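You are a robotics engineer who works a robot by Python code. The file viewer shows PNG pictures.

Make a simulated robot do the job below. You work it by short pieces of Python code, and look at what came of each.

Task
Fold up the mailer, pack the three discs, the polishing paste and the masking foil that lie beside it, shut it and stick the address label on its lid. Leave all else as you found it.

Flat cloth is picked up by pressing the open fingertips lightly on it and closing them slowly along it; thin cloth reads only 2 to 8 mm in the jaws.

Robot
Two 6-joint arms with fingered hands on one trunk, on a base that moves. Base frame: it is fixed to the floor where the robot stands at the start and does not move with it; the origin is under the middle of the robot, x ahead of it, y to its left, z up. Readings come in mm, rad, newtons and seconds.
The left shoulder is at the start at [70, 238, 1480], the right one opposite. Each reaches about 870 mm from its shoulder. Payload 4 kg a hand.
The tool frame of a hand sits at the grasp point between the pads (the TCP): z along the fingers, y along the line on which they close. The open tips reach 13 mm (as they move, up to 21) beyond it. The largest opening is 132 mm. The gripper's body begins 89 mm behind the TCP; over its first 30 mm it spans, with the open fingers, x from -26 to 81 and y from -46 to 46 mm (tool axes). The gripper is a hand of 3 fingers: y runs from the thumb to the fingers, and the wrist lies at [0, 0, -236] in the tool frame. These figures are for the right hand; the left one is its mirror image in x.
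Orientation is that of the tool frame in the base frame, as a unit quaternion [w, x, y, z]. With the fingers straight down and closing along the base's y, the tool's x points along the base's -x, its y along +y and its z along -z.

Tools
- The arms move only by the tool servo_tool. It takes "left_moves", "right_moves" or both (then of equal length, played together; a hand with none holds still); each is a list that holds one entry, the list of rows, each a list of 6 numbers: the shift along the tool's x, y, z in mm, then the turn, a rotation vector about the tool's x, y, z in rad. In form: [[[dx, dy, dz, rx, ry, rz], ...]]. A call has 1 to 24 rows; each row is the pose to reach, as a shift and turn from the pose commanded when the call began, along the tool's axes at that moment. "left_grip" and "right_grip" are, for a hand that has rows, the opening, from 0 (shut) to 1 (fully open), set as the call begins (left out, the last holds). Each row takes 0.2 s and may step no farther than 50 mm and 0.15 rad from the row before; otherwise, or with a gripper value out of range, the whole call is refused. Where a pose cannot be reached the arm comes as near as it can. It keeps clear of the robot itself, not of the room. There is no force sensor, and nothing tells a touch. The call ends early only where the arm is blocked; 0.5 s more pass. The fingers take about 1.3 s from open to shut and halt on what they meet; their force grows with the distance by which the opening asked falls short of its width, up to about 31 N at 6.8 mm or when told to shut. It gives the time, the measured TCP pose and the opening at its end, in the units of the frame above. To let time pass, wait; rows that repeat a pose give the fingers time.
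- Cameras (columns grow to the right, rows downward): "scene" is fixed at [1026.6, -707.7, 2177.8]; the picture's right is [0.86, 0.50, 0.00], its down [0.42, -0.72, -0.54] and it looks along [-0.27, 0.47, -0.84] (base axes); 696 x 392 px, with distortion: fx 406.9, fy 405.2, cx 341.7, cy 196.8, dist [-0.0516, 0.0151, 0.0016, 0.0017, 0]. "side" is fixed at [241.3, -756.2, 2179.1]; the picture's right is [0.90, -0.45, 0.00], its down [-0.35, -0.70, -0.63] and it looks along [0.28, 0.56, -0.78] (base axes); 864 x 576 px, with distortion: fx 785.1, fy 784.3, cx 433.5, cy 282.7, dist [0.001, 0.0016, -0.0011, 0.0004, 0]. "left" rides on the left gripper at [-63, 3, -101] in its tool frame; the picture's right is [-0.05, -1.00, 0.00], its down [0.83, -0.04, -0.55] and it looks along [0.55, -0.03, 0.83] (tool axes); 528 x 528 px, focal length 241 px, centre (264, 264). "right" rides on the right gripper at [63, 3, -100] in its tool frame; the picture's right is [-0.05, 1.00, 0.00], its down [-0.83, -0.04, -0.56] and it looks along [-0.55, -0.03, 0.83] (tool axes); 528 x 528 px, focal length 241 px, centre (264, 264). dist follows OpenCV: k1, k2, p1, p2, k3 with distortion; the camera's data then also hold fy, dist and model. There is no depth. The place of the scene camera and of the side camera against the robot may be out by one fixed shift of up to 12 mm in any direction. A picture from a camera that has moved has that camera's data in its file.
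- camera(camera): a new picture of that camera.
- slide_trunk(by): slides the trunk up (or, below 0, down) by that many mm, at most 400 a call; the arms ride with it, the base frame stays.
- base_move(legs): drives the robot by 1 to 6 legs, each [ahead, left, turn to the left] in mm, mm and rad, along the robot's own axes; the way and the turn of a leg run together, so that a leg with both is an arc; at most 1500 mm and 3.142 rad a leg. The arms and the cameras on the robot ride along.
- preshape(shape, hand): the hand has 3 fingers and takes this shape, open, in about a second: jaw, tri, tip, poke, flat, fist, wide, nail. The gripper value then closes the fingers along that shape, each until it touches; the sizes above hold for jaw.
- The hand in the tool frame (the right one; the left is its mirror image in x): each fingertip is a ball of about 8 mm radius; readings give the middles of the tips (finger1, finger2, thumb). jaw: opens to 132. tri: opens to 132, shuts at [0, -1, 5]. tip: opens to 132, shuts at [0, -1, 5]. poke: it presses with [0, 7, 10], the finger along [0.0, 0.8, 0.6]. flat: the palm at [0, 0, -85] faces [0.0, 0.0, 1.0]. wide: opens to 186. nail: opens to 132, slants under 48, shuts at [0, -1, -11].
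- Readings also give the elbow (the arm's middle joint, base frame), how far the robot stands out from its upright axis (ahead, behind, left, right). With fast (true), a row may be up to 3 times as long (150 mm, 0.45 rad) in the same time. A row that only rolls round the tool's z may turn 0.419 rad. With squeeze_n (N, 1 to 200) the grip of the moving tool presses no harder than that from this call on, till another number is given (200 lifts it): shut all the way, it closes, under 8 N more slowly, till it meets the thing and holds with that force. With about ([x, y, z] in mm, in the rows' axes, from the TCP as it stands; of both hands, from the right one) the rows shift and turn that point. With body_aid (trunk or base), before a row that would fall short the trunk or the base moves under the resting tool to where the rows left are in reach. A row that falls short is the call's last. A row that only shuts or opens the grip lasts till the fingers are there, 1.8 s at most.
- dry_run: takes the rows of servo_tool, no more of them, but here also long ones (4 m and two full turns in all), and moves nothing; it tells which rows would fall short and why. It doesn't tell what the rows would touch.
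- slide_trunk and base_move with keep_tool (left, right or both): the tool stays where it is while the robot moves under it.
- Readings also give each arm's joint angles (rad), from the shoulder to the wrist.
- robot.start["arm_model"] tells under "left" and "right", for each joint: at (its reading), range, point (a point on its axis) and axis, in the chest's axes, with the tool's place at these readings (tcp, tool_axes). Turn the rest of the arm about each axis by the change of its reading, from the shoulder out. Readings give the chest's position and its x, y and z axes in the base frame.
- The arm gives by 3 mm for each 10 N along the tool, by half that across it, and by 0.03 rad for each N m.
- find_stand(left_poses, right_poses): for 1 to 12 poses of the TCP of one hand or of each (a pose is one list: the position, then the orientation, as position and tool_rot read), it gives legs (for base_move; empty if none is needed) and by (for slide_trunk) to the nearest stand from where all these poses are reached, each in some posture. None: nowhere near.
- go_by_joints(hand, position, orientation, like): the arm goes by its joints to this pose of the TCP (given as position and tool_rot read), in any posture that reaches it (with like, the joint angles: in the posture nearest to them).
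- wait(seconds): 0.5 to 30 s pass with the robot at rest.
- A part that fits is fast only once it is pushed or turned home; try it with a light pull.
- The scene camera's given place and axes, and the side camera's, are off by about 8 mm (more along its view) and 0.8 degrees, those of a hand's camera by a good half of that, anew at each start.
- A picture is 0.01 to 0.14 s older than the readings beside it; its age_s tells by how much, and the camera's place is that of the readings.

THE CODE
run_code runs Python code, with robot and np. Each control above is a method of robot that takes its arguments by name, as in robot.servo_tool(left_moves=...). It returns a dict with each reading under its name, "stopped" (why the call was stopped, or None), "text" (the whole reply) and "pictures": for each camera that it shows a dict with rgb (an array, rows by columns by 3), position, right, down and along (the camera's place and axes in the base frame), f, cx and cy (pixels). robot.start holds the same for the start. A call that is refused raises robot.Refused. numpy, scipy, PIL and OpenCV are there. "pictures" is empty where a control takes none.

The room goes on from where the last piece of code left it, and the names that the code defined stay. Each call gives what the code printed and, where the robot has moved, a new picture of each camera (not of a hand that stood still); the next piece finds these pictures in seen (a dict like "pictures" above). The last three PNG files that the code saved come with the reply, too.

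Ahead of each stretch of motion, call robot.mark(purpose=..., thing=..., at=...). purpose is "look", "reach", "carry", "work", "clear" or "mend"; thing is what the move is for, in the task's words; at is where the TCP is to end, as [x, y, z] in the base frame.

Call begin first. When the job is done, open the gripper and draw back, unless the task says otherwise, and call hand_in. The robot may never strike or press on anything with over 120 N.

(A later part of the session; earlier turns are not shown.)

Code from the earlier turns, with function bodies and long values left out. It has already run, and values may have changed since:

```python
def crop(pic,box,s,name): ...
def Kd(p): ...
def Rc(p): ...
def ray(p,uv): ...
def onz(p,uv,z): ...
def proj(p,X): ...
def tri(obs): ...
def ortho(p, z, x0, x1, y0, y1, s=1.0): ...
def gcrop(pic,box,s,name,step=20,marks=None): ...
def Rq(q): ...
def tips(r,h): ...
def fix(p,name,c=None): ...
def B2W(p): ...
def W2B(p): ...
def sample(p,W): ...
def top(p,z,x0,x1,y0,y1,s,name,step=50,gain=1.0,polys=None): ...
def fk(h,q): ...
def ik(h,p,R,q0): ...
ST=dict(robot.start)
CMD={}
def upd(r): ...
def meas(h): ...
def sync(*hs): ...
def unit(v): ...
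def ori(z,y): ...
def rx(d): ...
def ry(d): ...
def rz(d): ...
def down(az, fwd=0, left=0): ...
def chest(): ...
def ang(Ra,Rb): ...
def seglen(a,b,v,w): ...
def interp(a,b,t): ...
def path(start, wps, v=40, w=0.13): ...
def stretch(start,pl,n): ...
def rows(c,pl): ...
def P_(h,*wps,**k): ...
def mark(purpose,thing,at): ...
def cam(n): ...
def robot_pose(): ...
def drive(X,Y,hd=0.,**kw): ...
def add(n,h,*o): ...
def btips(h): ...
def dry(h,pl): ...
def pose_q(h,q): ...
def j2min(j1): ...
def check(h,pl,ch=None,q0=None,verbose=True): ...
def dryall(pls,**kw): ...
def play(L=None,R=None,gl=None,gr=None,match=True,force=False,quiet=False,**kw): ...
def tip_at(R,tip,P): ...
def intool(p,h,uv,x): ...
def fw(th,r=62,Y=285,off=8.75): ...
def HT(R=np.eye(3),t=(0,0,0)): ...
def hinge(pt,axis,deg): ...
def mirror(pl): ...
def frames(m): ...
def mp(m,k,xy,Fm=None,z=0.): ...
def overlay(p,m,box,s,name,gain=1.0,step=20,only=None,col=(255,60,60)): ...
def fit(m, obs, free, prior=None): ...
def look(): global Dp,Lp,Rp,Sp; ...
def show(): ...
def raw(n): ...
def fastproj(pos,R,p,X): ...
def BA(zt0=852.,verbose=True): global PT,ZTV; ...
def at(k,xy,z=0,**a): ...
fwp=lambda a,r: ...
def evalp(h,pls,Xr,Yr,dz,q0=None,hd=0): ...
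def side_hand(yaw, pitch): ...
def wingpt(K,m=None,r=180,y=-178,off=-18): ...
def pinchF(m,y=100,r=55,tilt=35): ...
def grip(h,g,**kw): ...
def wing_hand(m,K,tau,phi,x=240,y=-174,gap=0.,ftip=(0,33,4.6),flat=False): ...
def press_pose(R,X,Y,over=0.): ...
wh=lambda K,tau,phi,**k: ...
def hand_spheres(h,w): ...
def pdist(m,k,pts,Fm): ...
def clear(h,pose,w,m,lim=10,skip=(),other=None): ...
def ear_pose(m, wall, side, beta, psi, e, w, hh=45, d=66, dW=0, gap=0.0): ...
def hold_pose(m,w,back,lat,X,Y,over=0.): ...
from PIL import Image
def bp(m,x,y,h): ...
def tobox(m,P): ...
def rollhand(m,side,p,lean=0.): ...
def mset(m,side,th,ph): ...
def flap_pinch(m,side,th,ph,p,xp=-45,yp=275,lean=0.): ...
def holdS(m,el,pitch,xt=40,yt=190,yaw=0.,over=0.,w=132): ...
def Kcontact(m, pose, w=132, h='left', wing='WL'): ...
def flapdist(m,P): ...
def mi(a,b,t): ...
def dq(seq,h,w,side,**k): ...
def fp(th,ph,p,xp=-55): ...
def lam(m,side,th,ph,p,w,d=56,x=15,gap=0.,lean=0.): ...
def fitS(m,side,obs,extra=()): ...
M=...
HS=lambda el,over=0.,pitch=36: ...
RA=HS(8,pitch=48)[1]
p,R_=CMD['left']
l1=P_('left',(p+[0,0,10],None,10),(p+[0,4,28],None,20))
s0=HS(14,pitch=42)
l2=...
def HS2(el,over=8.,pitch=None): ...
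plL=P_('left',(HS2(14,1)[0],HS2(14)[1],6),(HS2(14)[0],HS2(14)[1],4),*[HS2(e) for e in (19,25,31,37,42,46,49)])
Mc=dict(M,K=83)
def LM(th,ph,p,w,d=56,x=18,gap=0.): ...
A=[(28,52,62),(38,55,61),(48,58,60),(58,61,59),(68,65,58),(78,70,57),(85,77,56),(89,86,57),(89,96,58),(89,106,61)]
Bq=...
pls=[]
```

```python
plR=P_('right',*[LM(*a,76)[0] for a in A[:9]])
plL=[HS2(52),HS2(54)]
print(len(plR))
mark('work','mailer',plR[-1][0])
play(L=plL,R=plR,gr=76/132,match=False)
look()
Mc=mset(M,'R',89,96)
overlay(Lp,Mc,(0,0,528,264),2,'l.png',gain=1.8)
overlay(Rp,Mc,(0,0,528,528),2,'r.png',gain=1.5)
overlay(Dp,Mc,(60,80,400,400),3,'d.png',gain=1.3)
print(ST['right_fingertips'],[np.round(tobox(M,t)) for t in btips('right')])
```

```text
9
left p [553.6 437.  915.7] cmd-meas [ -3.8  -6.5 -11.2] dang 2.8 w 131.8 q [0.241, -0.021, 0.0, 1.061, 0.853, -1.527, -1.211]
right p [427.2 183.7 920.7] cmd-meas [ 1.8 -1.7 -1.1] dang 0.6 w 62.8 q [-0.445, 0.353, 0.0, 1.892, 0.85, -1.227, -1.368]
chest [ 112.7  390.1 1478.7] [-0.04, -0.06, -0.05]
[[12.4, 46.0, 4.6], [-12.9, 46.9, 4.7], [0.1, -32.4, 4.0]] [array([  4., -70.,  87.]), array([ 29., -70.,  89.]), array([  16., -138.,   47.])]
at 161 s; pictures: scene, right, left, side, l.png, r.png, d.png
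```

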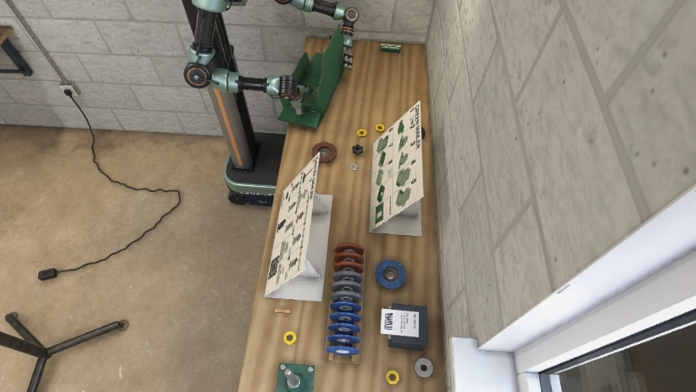

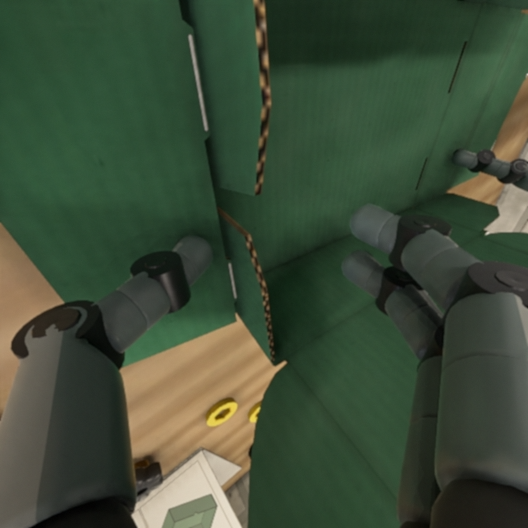

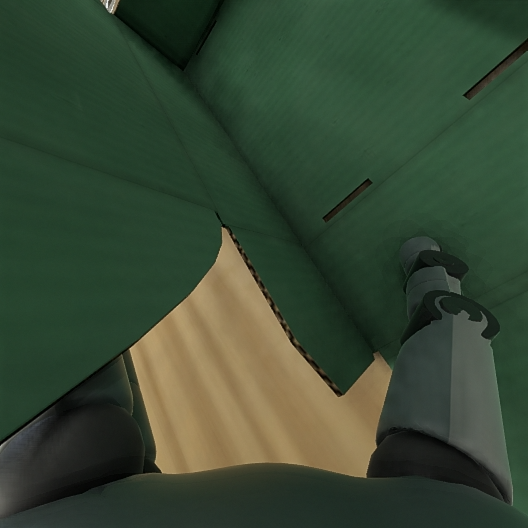

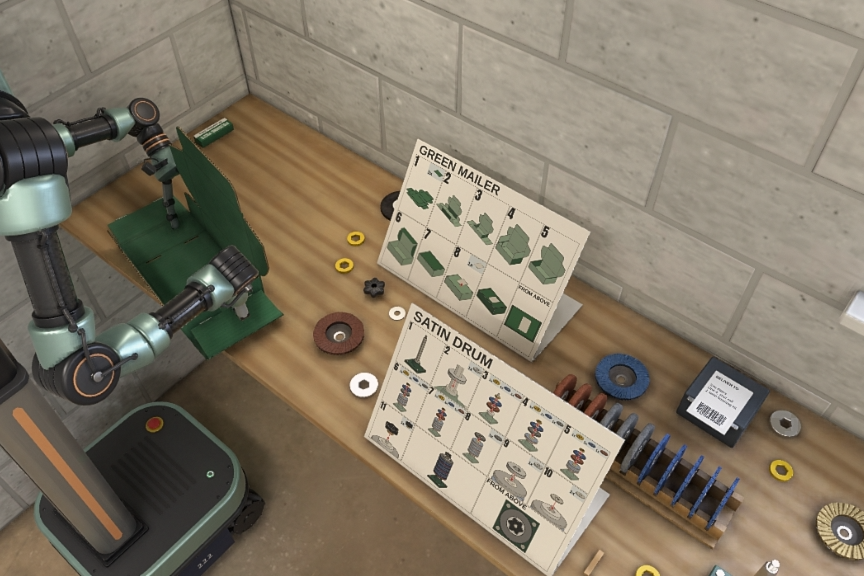

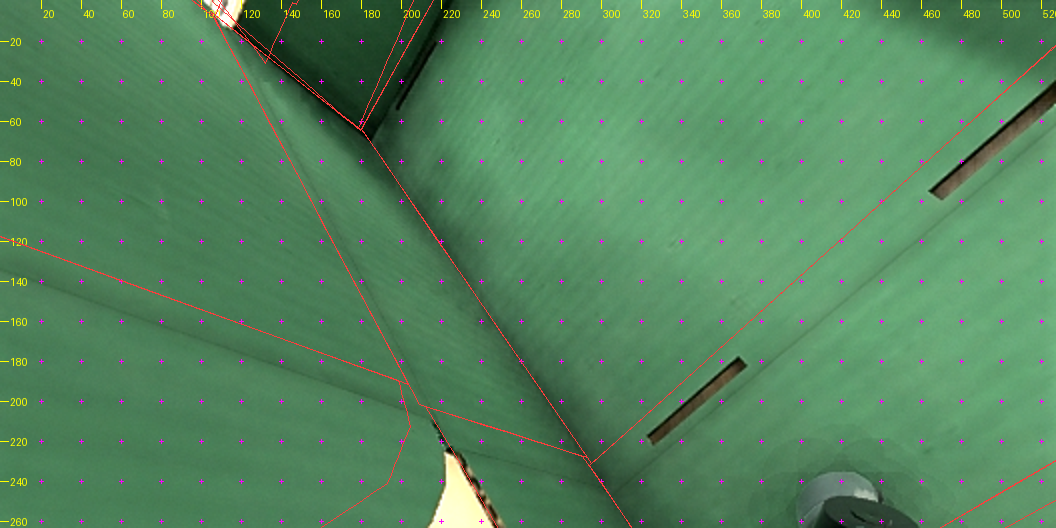

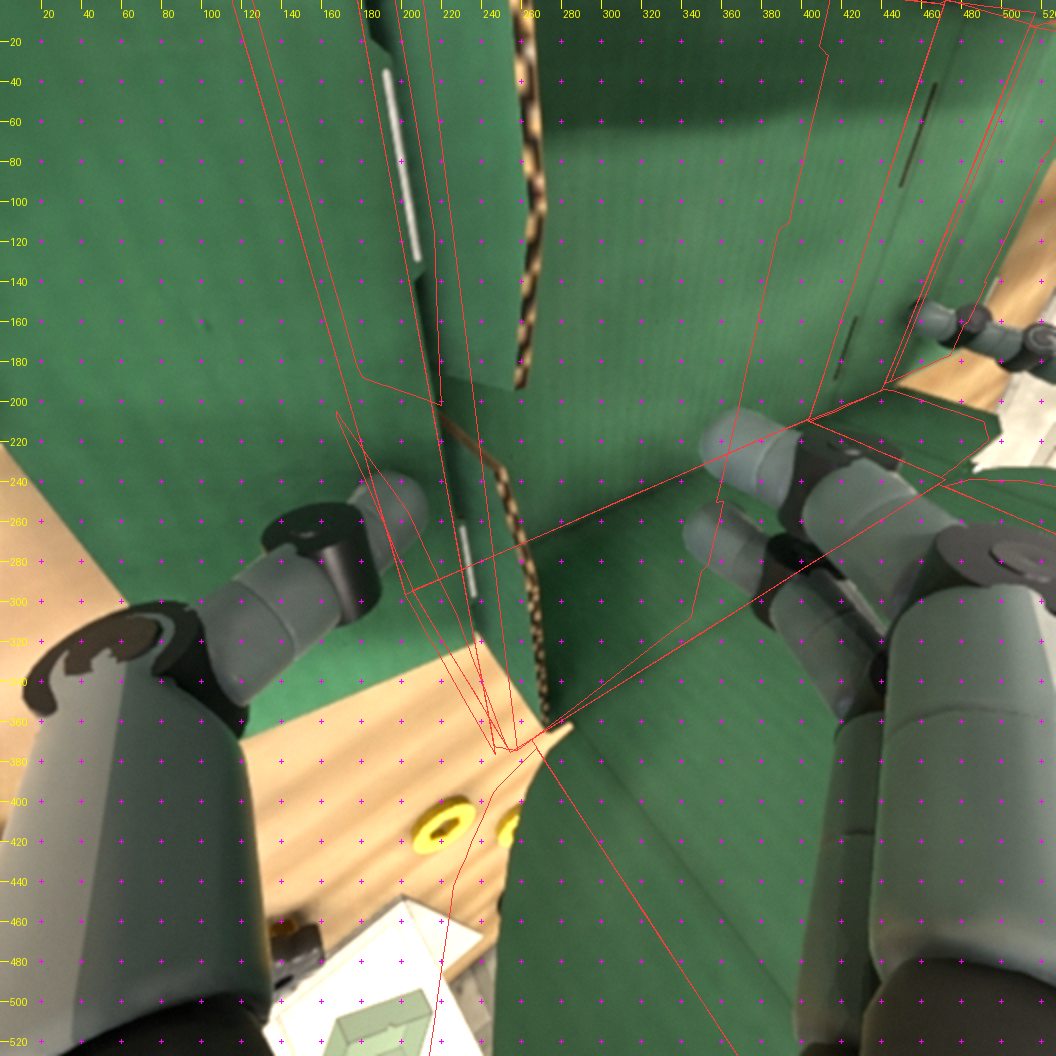

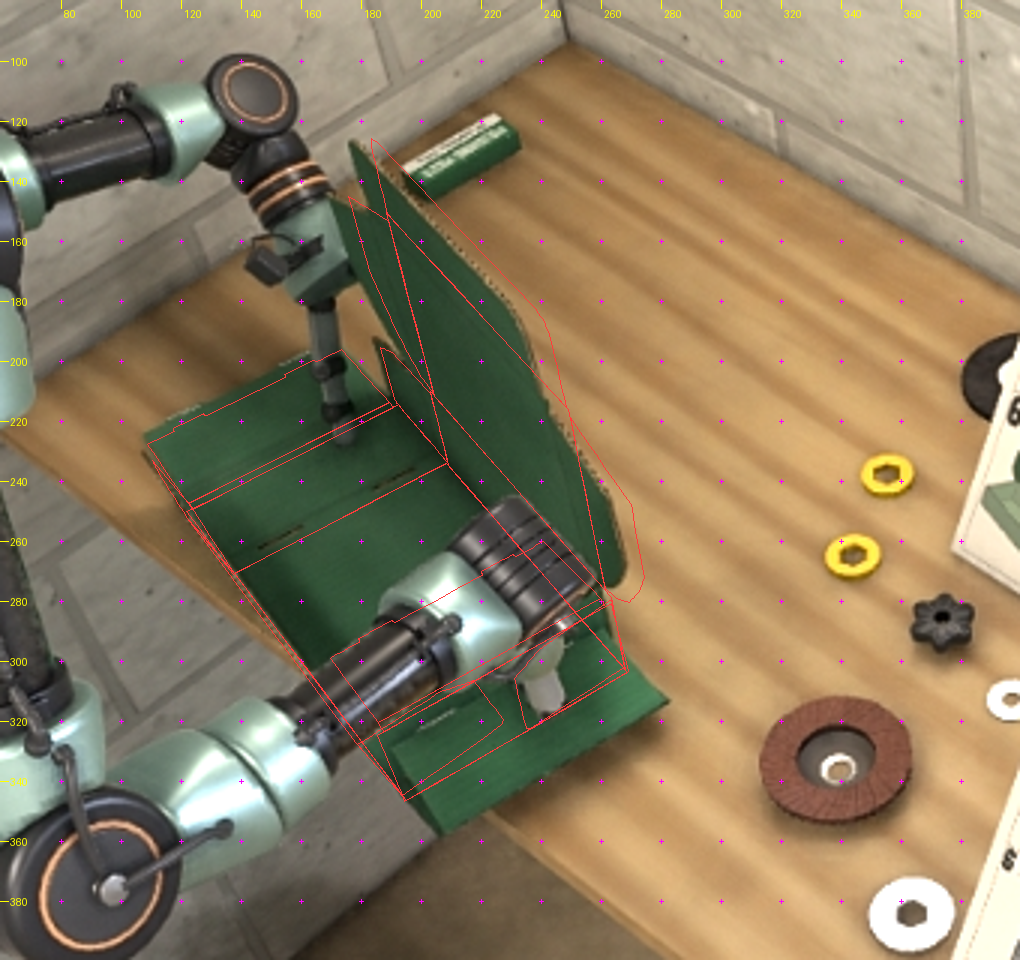

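```python
obs=[(Dp,'IL',(-83,293.5),(107.5,224)),(Dp,'SR',(89.5,-210.5),(282.3,313)),(Dp,'SR',(-89.5,-210.5),(205.5,358.5)),(Dp,'IR',(-83,-293.5),(190.5,327.5)),(Dp,'eKL',(149,214),(184,192)),(Dp,'WL',(312,191),(170,145.5)),
(Lp,'base',(88.5,-129.3),(185,69)),(Lp,'eKL',(149,214),(341,396)),(Lp,'SL',(89.5,210.5),(375,352)),(Lp,'K',(167,129.3),(221,224)),(Rp,'IR',(83,-293.5),(236,315)),(Rp,'K',(167,-129.3),(274,364))]
Mq=fit(mset(dict(M,y=305,K=90),'R',15,140),obs,['x','y','rz','K','lid','SR','spR','IR'])
overlay(Rp,Mq,(0,0,528,528),2,'r.png',gain=1.5)
overlay(Dp,Mq,(60,80,400,400),3,'d.png',gain=1.3)
print([np.round(tobox(Mq,t)) for t in btips('right')],[np.round(tobox(Mq,t)) for t in btips('left')])
print(np.round(tobox(Mq,mp(Mq,'IR',(0,-293.5)))),np.round(tobox(Mq,mp(Mq,'IR',(0,-217.5)))))
```

```text
{'x': 437.3, 'y': 311.1, 'rz': -11.7, 'K': 86.7, 'lid': 4.1, 'SR': 18.9, 'spR': 37.9, 'IR': 118.0} res [-1.3  0.1 -0.4  0.4 -0.1 -0.1 -0.8  2.9 -0.2 -0.1 -0.5 -2.7  0.2  2.   0.6 -0.3 -1.6 -1.3 -1.   0.4  0.2  0.1  0.6 -0.5]
[array([  4., -85.,  87.]), array([ 29., -85.,  89.]), array([  16., -152.,   47.])] [array([126., 103., 111.]), array([144., 112.,  97.]), array([ 40., 181.,  14.])]
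[   0. -134.   38.] [   0. -210.   31.]
at 161 s; pictures: r.png, d.png
```

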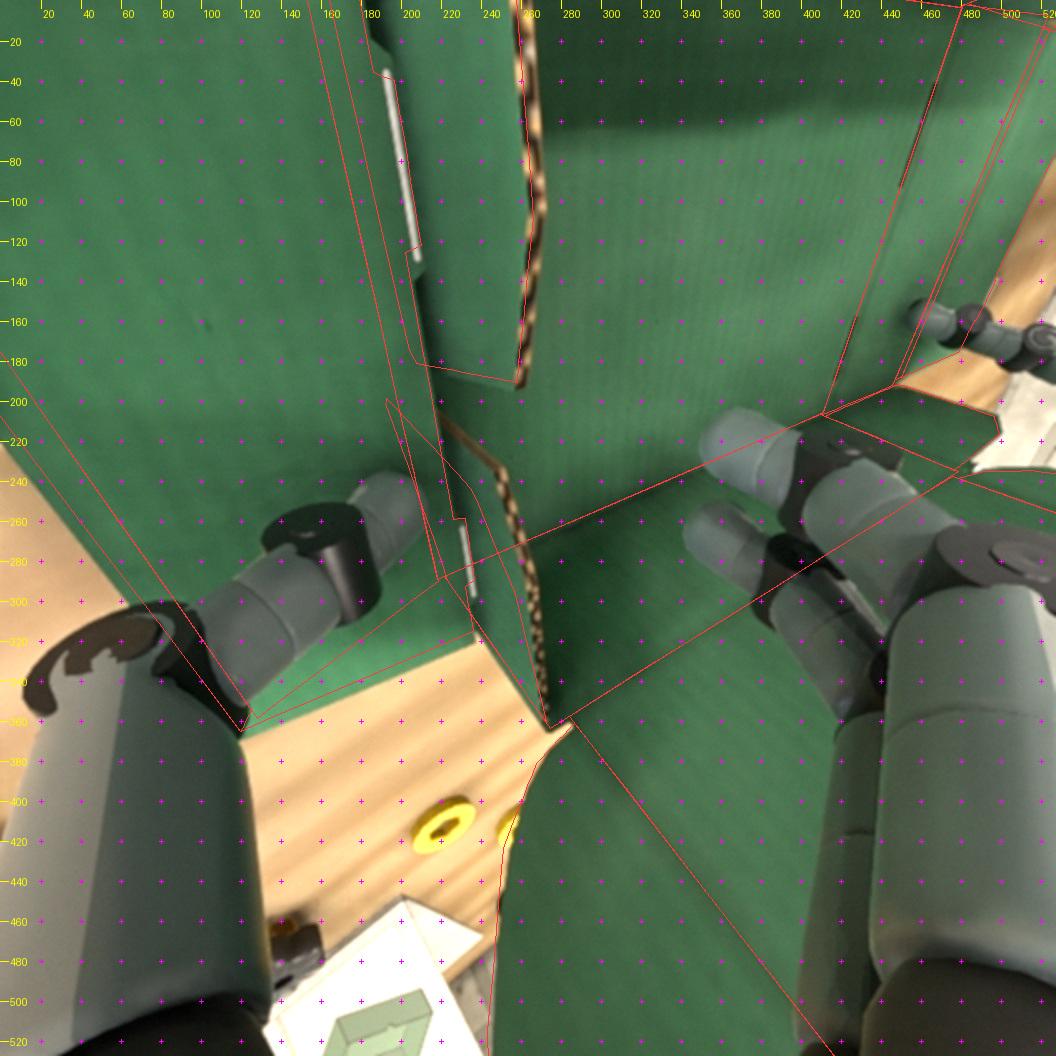

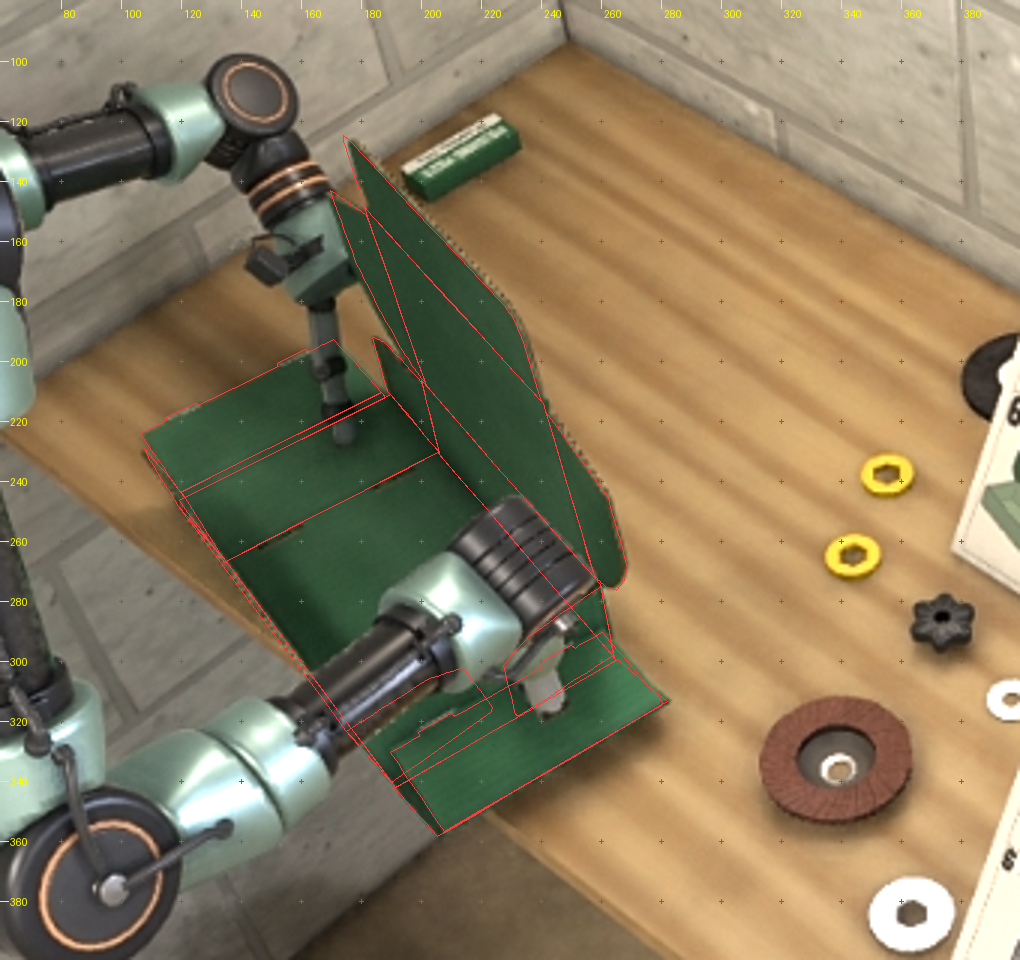

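```python
gcrop(Sp['rgb'],(250,10,370,150),8,'s.png')
gcrop(np.clip(Dp['rgb']*1.4,0,255).astype(np.uint8),(150,220,310,370),7,'d.png')
Image.fromarray(np.clip(Lp['rgb']*1.5,0,255).astype(np.uint8)).resize((1056,1056),Image.LANCZOS).save('l.png')
print(ST['left_fingertips'],ST['right_fingertips'])
print(clear('right',meas('right'),76,Mq,30)); print(clear('left',meas('left'),132,Mq,15))
```

```text
[[-11.9, 74.2, 4.7], [11.8, 72.7, 6.3], [0.1, -77.4, 3.1]] [[12.4, 46.0, 4.6], [-12.9, 46.9, 4.7], [0.1, -32.4, 4.0]]
['eKR:ttip 17', 'SR:ttip 18', 'spR:tmid 29', 'IR:ttip -5', 'WR:clip 28']
['SL:ttip 5', 'WL:fprox -3', 'bench:ttip 8']
at 161 s; pictures: s.png, d.png, l.png
```

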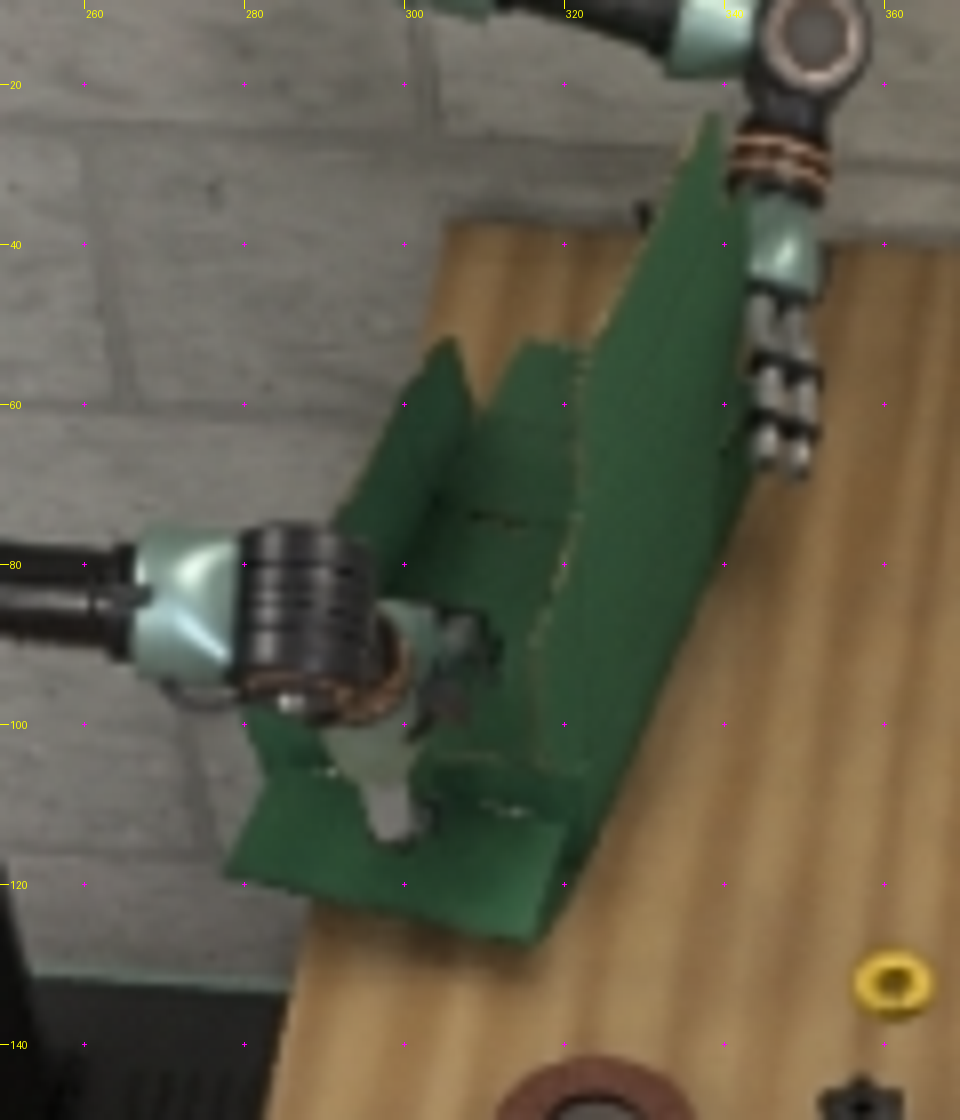

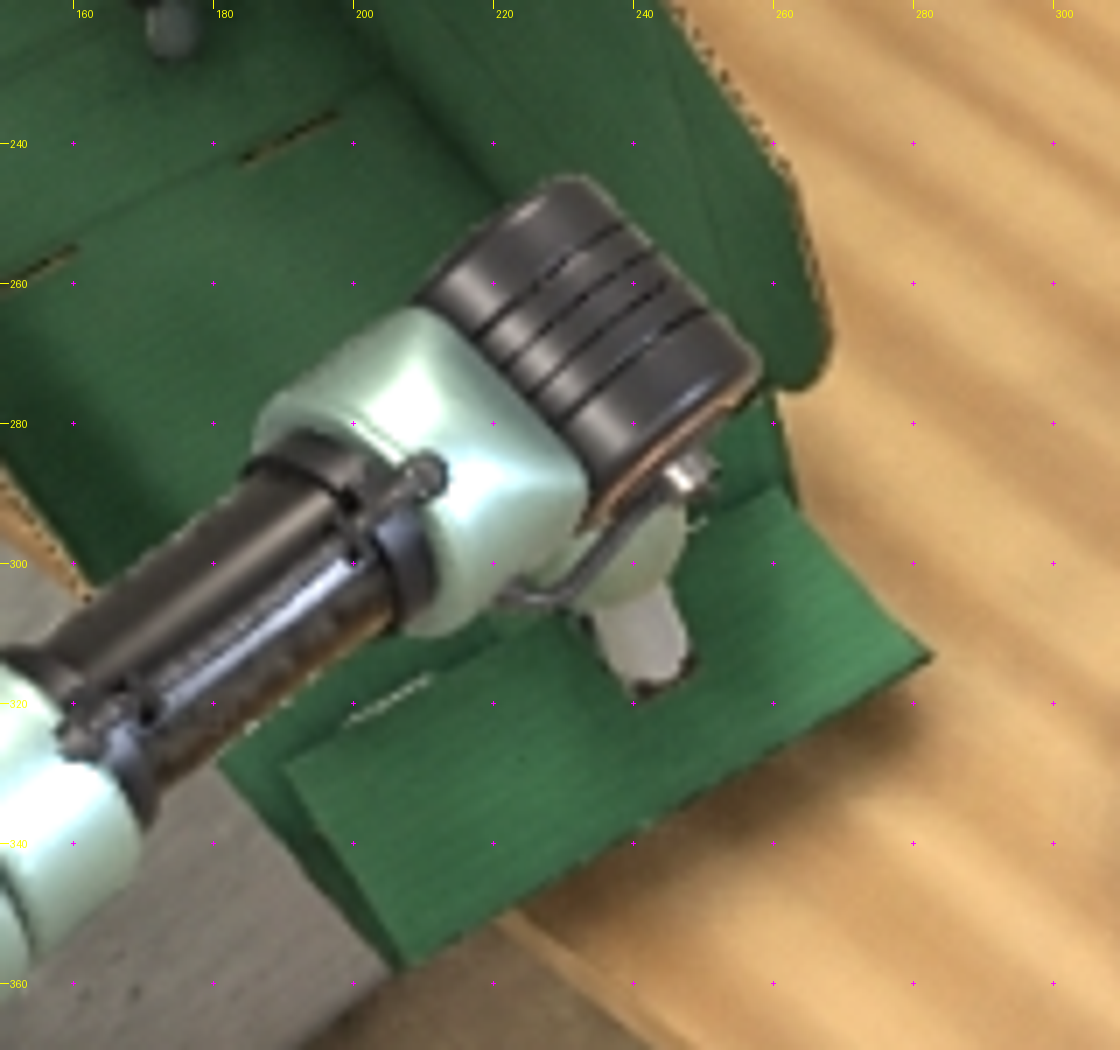

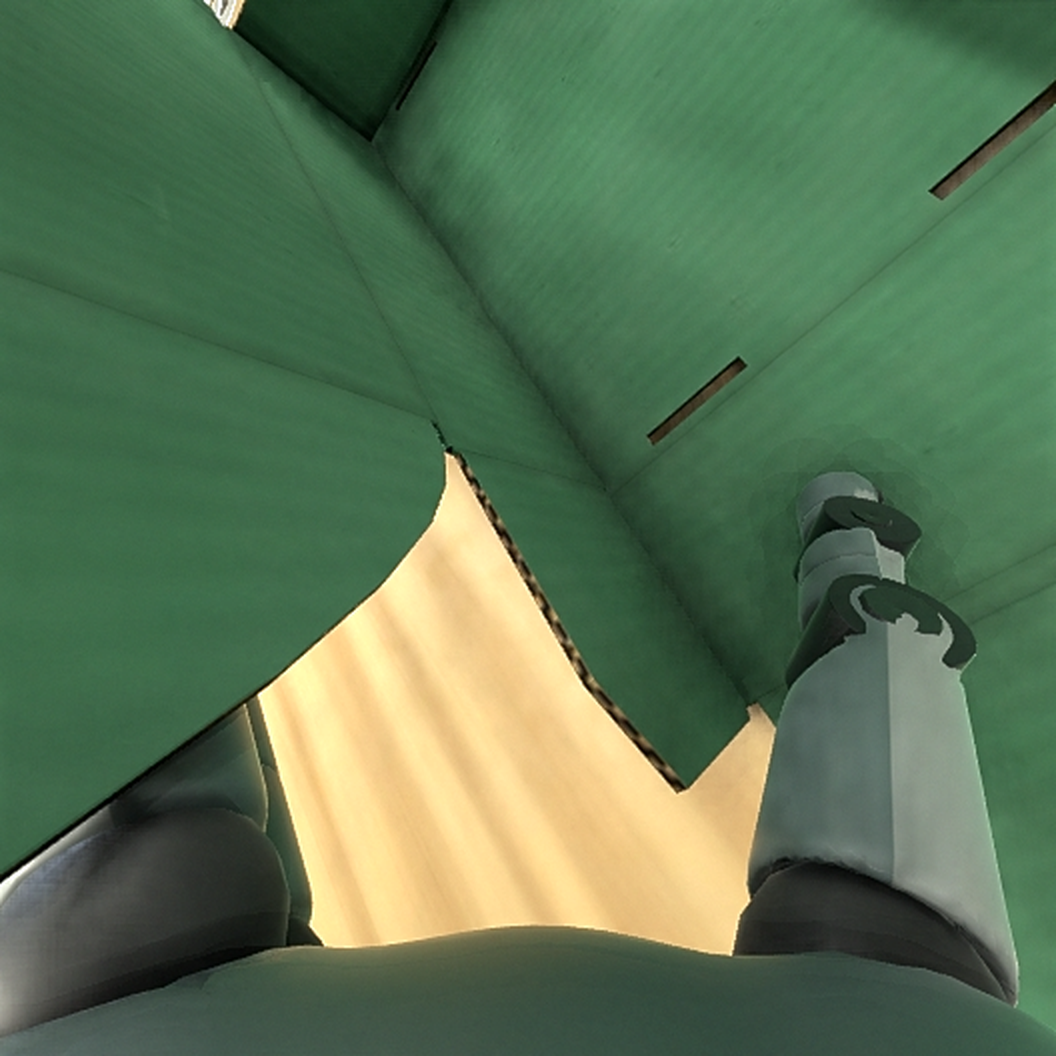

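```python
M=dict(Mq)
def TP(y,h,p,w,x=18,lean=4,side='R'):
    R=rollhand(M,side,p,lean); return tip_at(R,(0,-(w/2+8.6),4),bp(M,x,y,h)),R
def HS3(el,over=8.): return holdS(M,el,37,40.5-8*np.radians(el-52)*0.8,182,-3,over)
print(HS3(52)[0]-CMD['left'][0], HS3(52)[0]-meas('left')[0])
wR=104
plR=P_('right',*[(*TP(*a,wR),30) for a in [(-168,58,58),(-182,84,60),(-210,98,62),(-245,85,58),(-252,50,50)]])
Mr=mset(M,'R',25,78)
for ps in plR: print(np.round(tobox(M,ps[0])),clear('right',ps,wR,Mr,12),clear('right',ps,wR,mset(M,'R',25,62),12))
check('right',plR)
```

```text
[ 4.7 11.7 -1.3] [  0.9   5.2 -12.5]
[  18. -119.   93.] ['IR:tprox -14'] ['IR:tprox 4']
[  18. -132.  118.] ['IR:tmid -11'] ['IR:tmid 4']
[  18. -158.  130.] ['IR:ttip 7'] ['IR:ttip -8']
[  18. -177.  125.] [] ['IR:ttip 8']
[  18. -196.  120.] [] []
[  18. -202.  106.] [] []
[  18. -208.   92.] [] []
right n 7 ikerr 0.0 margin 0.42 self 0.51 |j6|>0.98 jump 0.16 armYmax 134 armZmin 1071 q [-0.55, 0.76, 0.0, 1.78, 1.45, -0.98, -1.56]
at 161 s; pictures: none, as the robot has not moved
```

```python
l_new=(HS3(52.5)[0]+[-1.5,-5,3],HS3(52.5)[1]); offL=l_new[0]-HS3(52.5)[0]
print(l_new[0]-meas('left')[0])
mark('mend','mailer',plR[-1][0])
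play(L=P_('left',(l_new[0],l_new[1],4)),R=plR,gr=wR/132,match=False)
look()
overlay(Rp,Mr,(0,0,528,528),2,'r.png',gain=1.5)
overlay(Dp,Mr,(60,80,400,400),3,'d.png',gain=1.3)
print(ST['left_fingertips'],ST['right_fingertips'])
```

```text
[-1.2  0.1 -9.2]
left p [553.3 442.3 912.5] cmd-meas [-0.9 -5.2 -6. ] dang 2.1 w 131.8 q [0.246, -0.003, 0.0, 1.042, 0.88, -1.527, -1.206]
right p [410.4 103.  944.4] cmd-meas [2.2 0.7 0.5] dang 0.2 w 106.8 q [-0.571, 0.768, 0.0, 1.805, 1.45, -0.963, -1.555]
chest [ 113.2  387.9 1479. ] [0.02, -0.03, -0.1]
[[-11.9, 73.6, 6.8], [11.8, 72.7, 6.3], [1.1, -74.6, 4.9]] [[11.9, 59.5, 4.9], [-12.2, 60.3, 5.6], [0.2, -62.1, 3.9]]
at 164 s; pictures: scene, right, left, side, r.png, d.png
```

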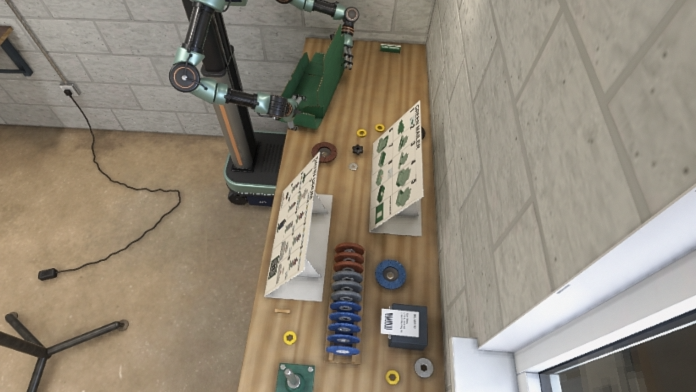

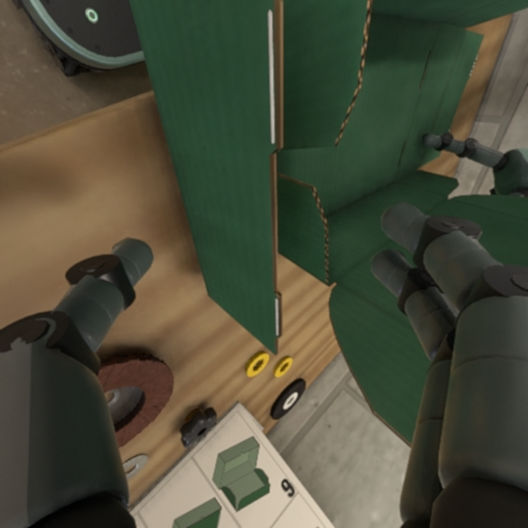

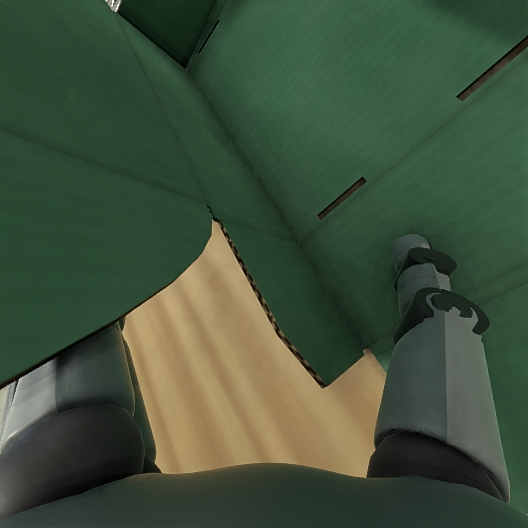

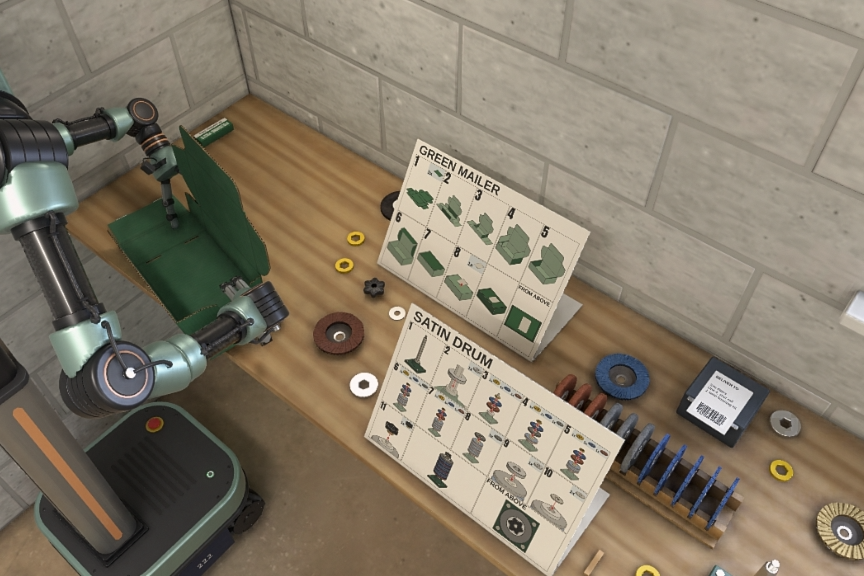

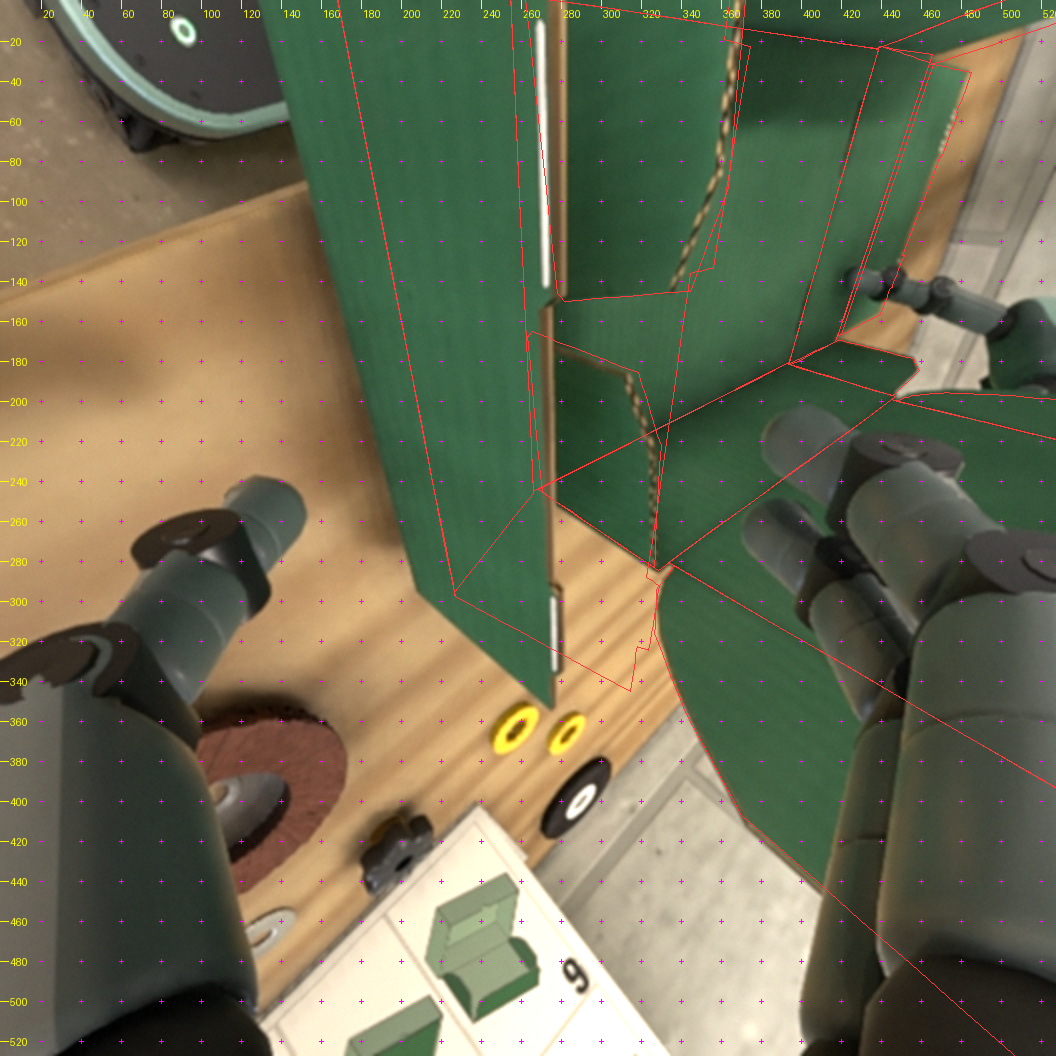

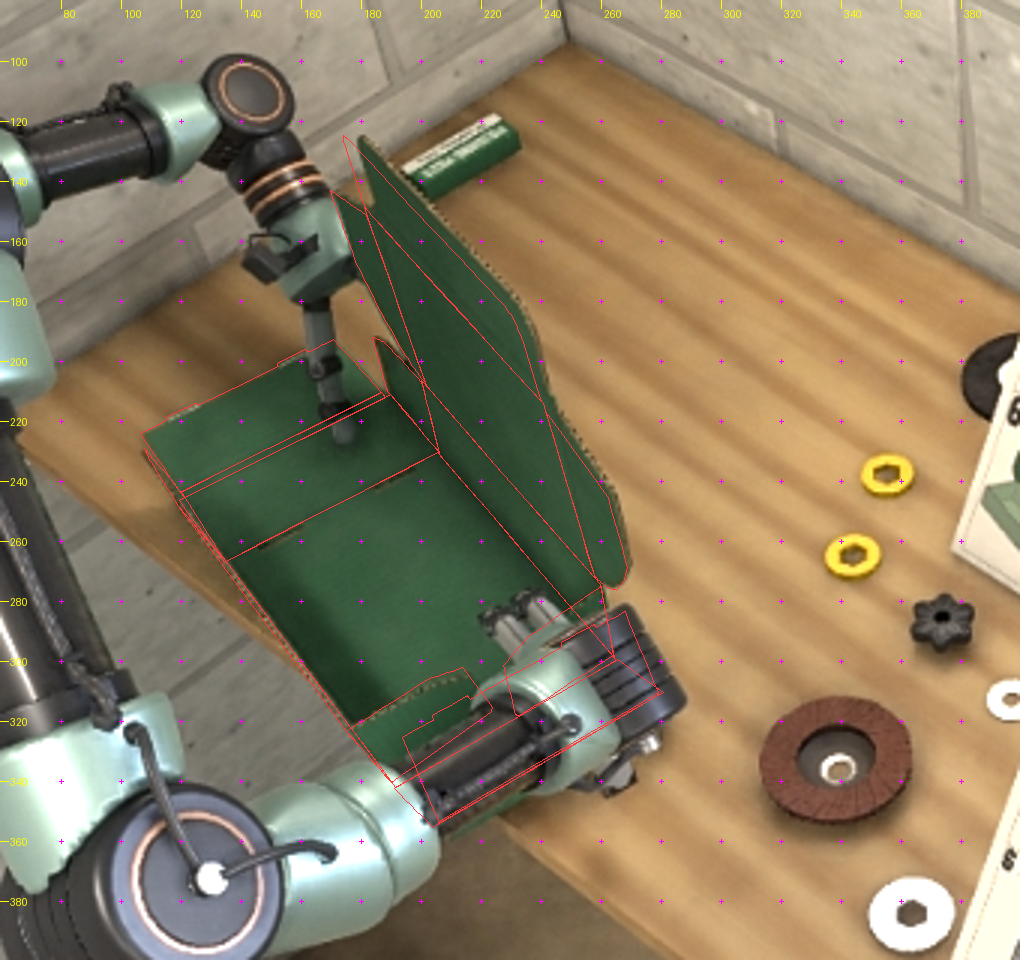

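```python
M=fitS(mset(M,'R',15,70),'R',[(Rp,'IR',(85,-217.5),(208,294)),(Rp,'IR',(83,-293.5),(275,353)),(Rp,'IR',(-33,-293.5),(273,155)),(Rp,'IR',(35,-297),(277,293))])
M['lid']=1.5
print(np.round(tobox(M,mp(M,'IR',(0,-217.5)))),np.round(tobox(M,mp(M,'SR',(0,-210.5)))),np.round(tobox(M,mp(M,'IR',(0,-293.5)))))
def thumb_on(th,ph,p,w,r,x=18,side='R',hmin=11.):
    mm=mset(M,side,th,ph); sg=-1 if side=='R' else 1; t=np.radians(th); Fm=frames(mm)
    Sx,N=hand_spheres('right' if side=='R' else 'left',w); idx=[i for i,n in enumerate(N) if n[0]=='t']
    for off in np.arange(45,5,-0.5):
        y=132.5+r*np.cos(t)+off*np.sin(t); h=r*np.sin(t)-off*np.cos(t)
        if h<hmin: y+= (hmin-h)*1.0; h=hmin
        ps=TP(sg*y,h,p,w,x,side=side); pts=Sx[idx,:3]@ps[1].T+ps[0]
        if min((pdist(mm,k+side,pts,Fm)-Sx[idx,3]).min() for k in ('S','sp','I'))<0.3: break
    return ps,(round(sg*y),round(h)),mm
th0=M['SR']; ph0=M['spR']*2
for th,p,r in [(th0,38,74),(20,38,72),(30,40,70),(40,42,68),(50,44,66),(60,45,64),(70,46,62),(76,47,60)]:
    ps,yh,mm=thumb_on(th,ph0,p,104,r); print(th,yh,clear('right',ps,104,mm,10),evalp('right',[ps],113,388,0)[0])
```

```text
[14.  77.6] [ 2.7 -2.4  0.5 -1.2 -3.3 -9.1  1.9  7.3]
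[   0. -212.   24.] [   0. -208.   19.] [   0. -210.  100.]
13.957566571058704 (-214, 11) ['SR:ttip 0', 'spR:ttip 0', 'IR:tdist 1', 'bench:ttip 4'] e0 s0.73 q[-0.44, 0.58, 1.53, 1.63, -1.09, -1.87] elb[95, -25, 1225]
20 (-205, 12) ['SR:tdist 0', 'spR:tdist 0', 'IR:tmid 1', 'bench:ttip 5'] e0 s0.71 q[-0.44, 0.56, 1.55, 1.6, -1.09, -1.84] elb[94, -19, 1222]
30 (-199, 25) ['SR:tdist 0', 'spR:tdist 0', 'IR:tmid 2'] e0 s0.72 q[-0.47, 0.57, 1.64, 1.53, -1.06, -1.75] elb[89, -22, 1225]
40 (-192, 35) ['SR:tdist 0', 'spR:tdist 0', 'IR:tmid 3'] e0 s0.72 q[-0.48, 0.57, 1.72, 1.45, -1.06, -1.66] elb[84, -21, 1226]
50 (-183, 44) ['SR:ttip 0', 'spR:tdist 1', 'IR:tmid 4'] e0 s0.70 q[-0.49, 0.55, 1.79, 1.36, -1.07, -1.57] elb[82, -16, 1224]
60 (-173, 50) ['SR:ttip 0', 'spR:tdist 3', 'IR:tmid 7'] e0 s0.67 q[-0.49, 0.52, 1.83, 1.29, -1.09, -1.51] elb[80, -9, 1220]
70 (-163, 55) ['SR:ttip 0', 'spR:tdist 5'] e0 s0.64 q[-0.48, 0.49, 1.87, 1.22, -1.11, -1.47] elb[79, 1, 1215]
76 (-157, 56) ['eKR:ttip 9', 'SR:ttip 0', 'spR:tdist 7'] e0 s0.61 q[-0.47, 0.46, 1.89, 1.16, -1.13, -1.44] elb[79, 10, 1210]
at 164 s; pictures: none, as the robot has not moved
```

```python
seqT=[thumb_on(th,ph0,p,104,r)[0] for th,p,r in [(th0,32,74),(22,33,71),(31,35,69),(41,38,67),(51,41,65),(61,44,63),(70,46,61),(76,47,60)]]
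plR=P_('right',(*TP(-232,14,34,104),25),(*seqT[0],9),*seqT[1:])
check('right',plR)
for ps in plR[:5]: print(clear('right',ps,104,M,10))
mark('work','mailer',plR[-1][0])
play(R=plR)
look()
Mc=mset(M,'R',76,78)
overlay(Rp,Mc,(0,0,528,528),2,'r.png',gain=1.5)
overlay(Dp,Mc,(60,80,400,400),3,'d.png',gain=1.3)
print(ST['left_fingertips'],ST['right_fingertips'])
```

```text
right n 12 ikerr 0.0 margin 0.63 self 0.60 |j6|>1.01 jump 0.15 armYmax 103 armZmin 987 q [-0.46, 0.45, 0.0, 1.88, 1.16, -1.15, -1.44]
[]
[]
['bench:ttip 7']
['SR:ttip 6', 'spR:ttip 6', 'IR:ttip 6', 'bench:ttip 6']
['SR:ttip 0', 'spR:ttip 0', 'IR:tdist 2', 'bench:ttip 4']
left p [553.4 442.  912.6] cmd-meas [-1.  -4.9 -6.1] dang 2.1 w 131.8 q [0.246, -0.003, 0.0, 1.042, 0.88, -1.527, -1.206]
right p [429.7 194.2 953.3] cmd-meas [ 1.7  0.6 -0.4] dang 0.6 w 104.4 q [-0.475, 0.454, 0.0, 1.894, 1.148, -1.141, -1.429]
chest [ 113.2  387.9 1479. ] [0.02, -0.03, -0.1]
[[-12.1, 73.2, 6.5], [11.8, 72.7, 6.3], [-0.6, -75.4, 3.5]] [[11.9, 59.5, 4.9], [-12.2, 60.3, 5.6], [-0.3, -61.4, 4.2]]
at 167 s; pictures: scene, right, side, r.png, d.png
```

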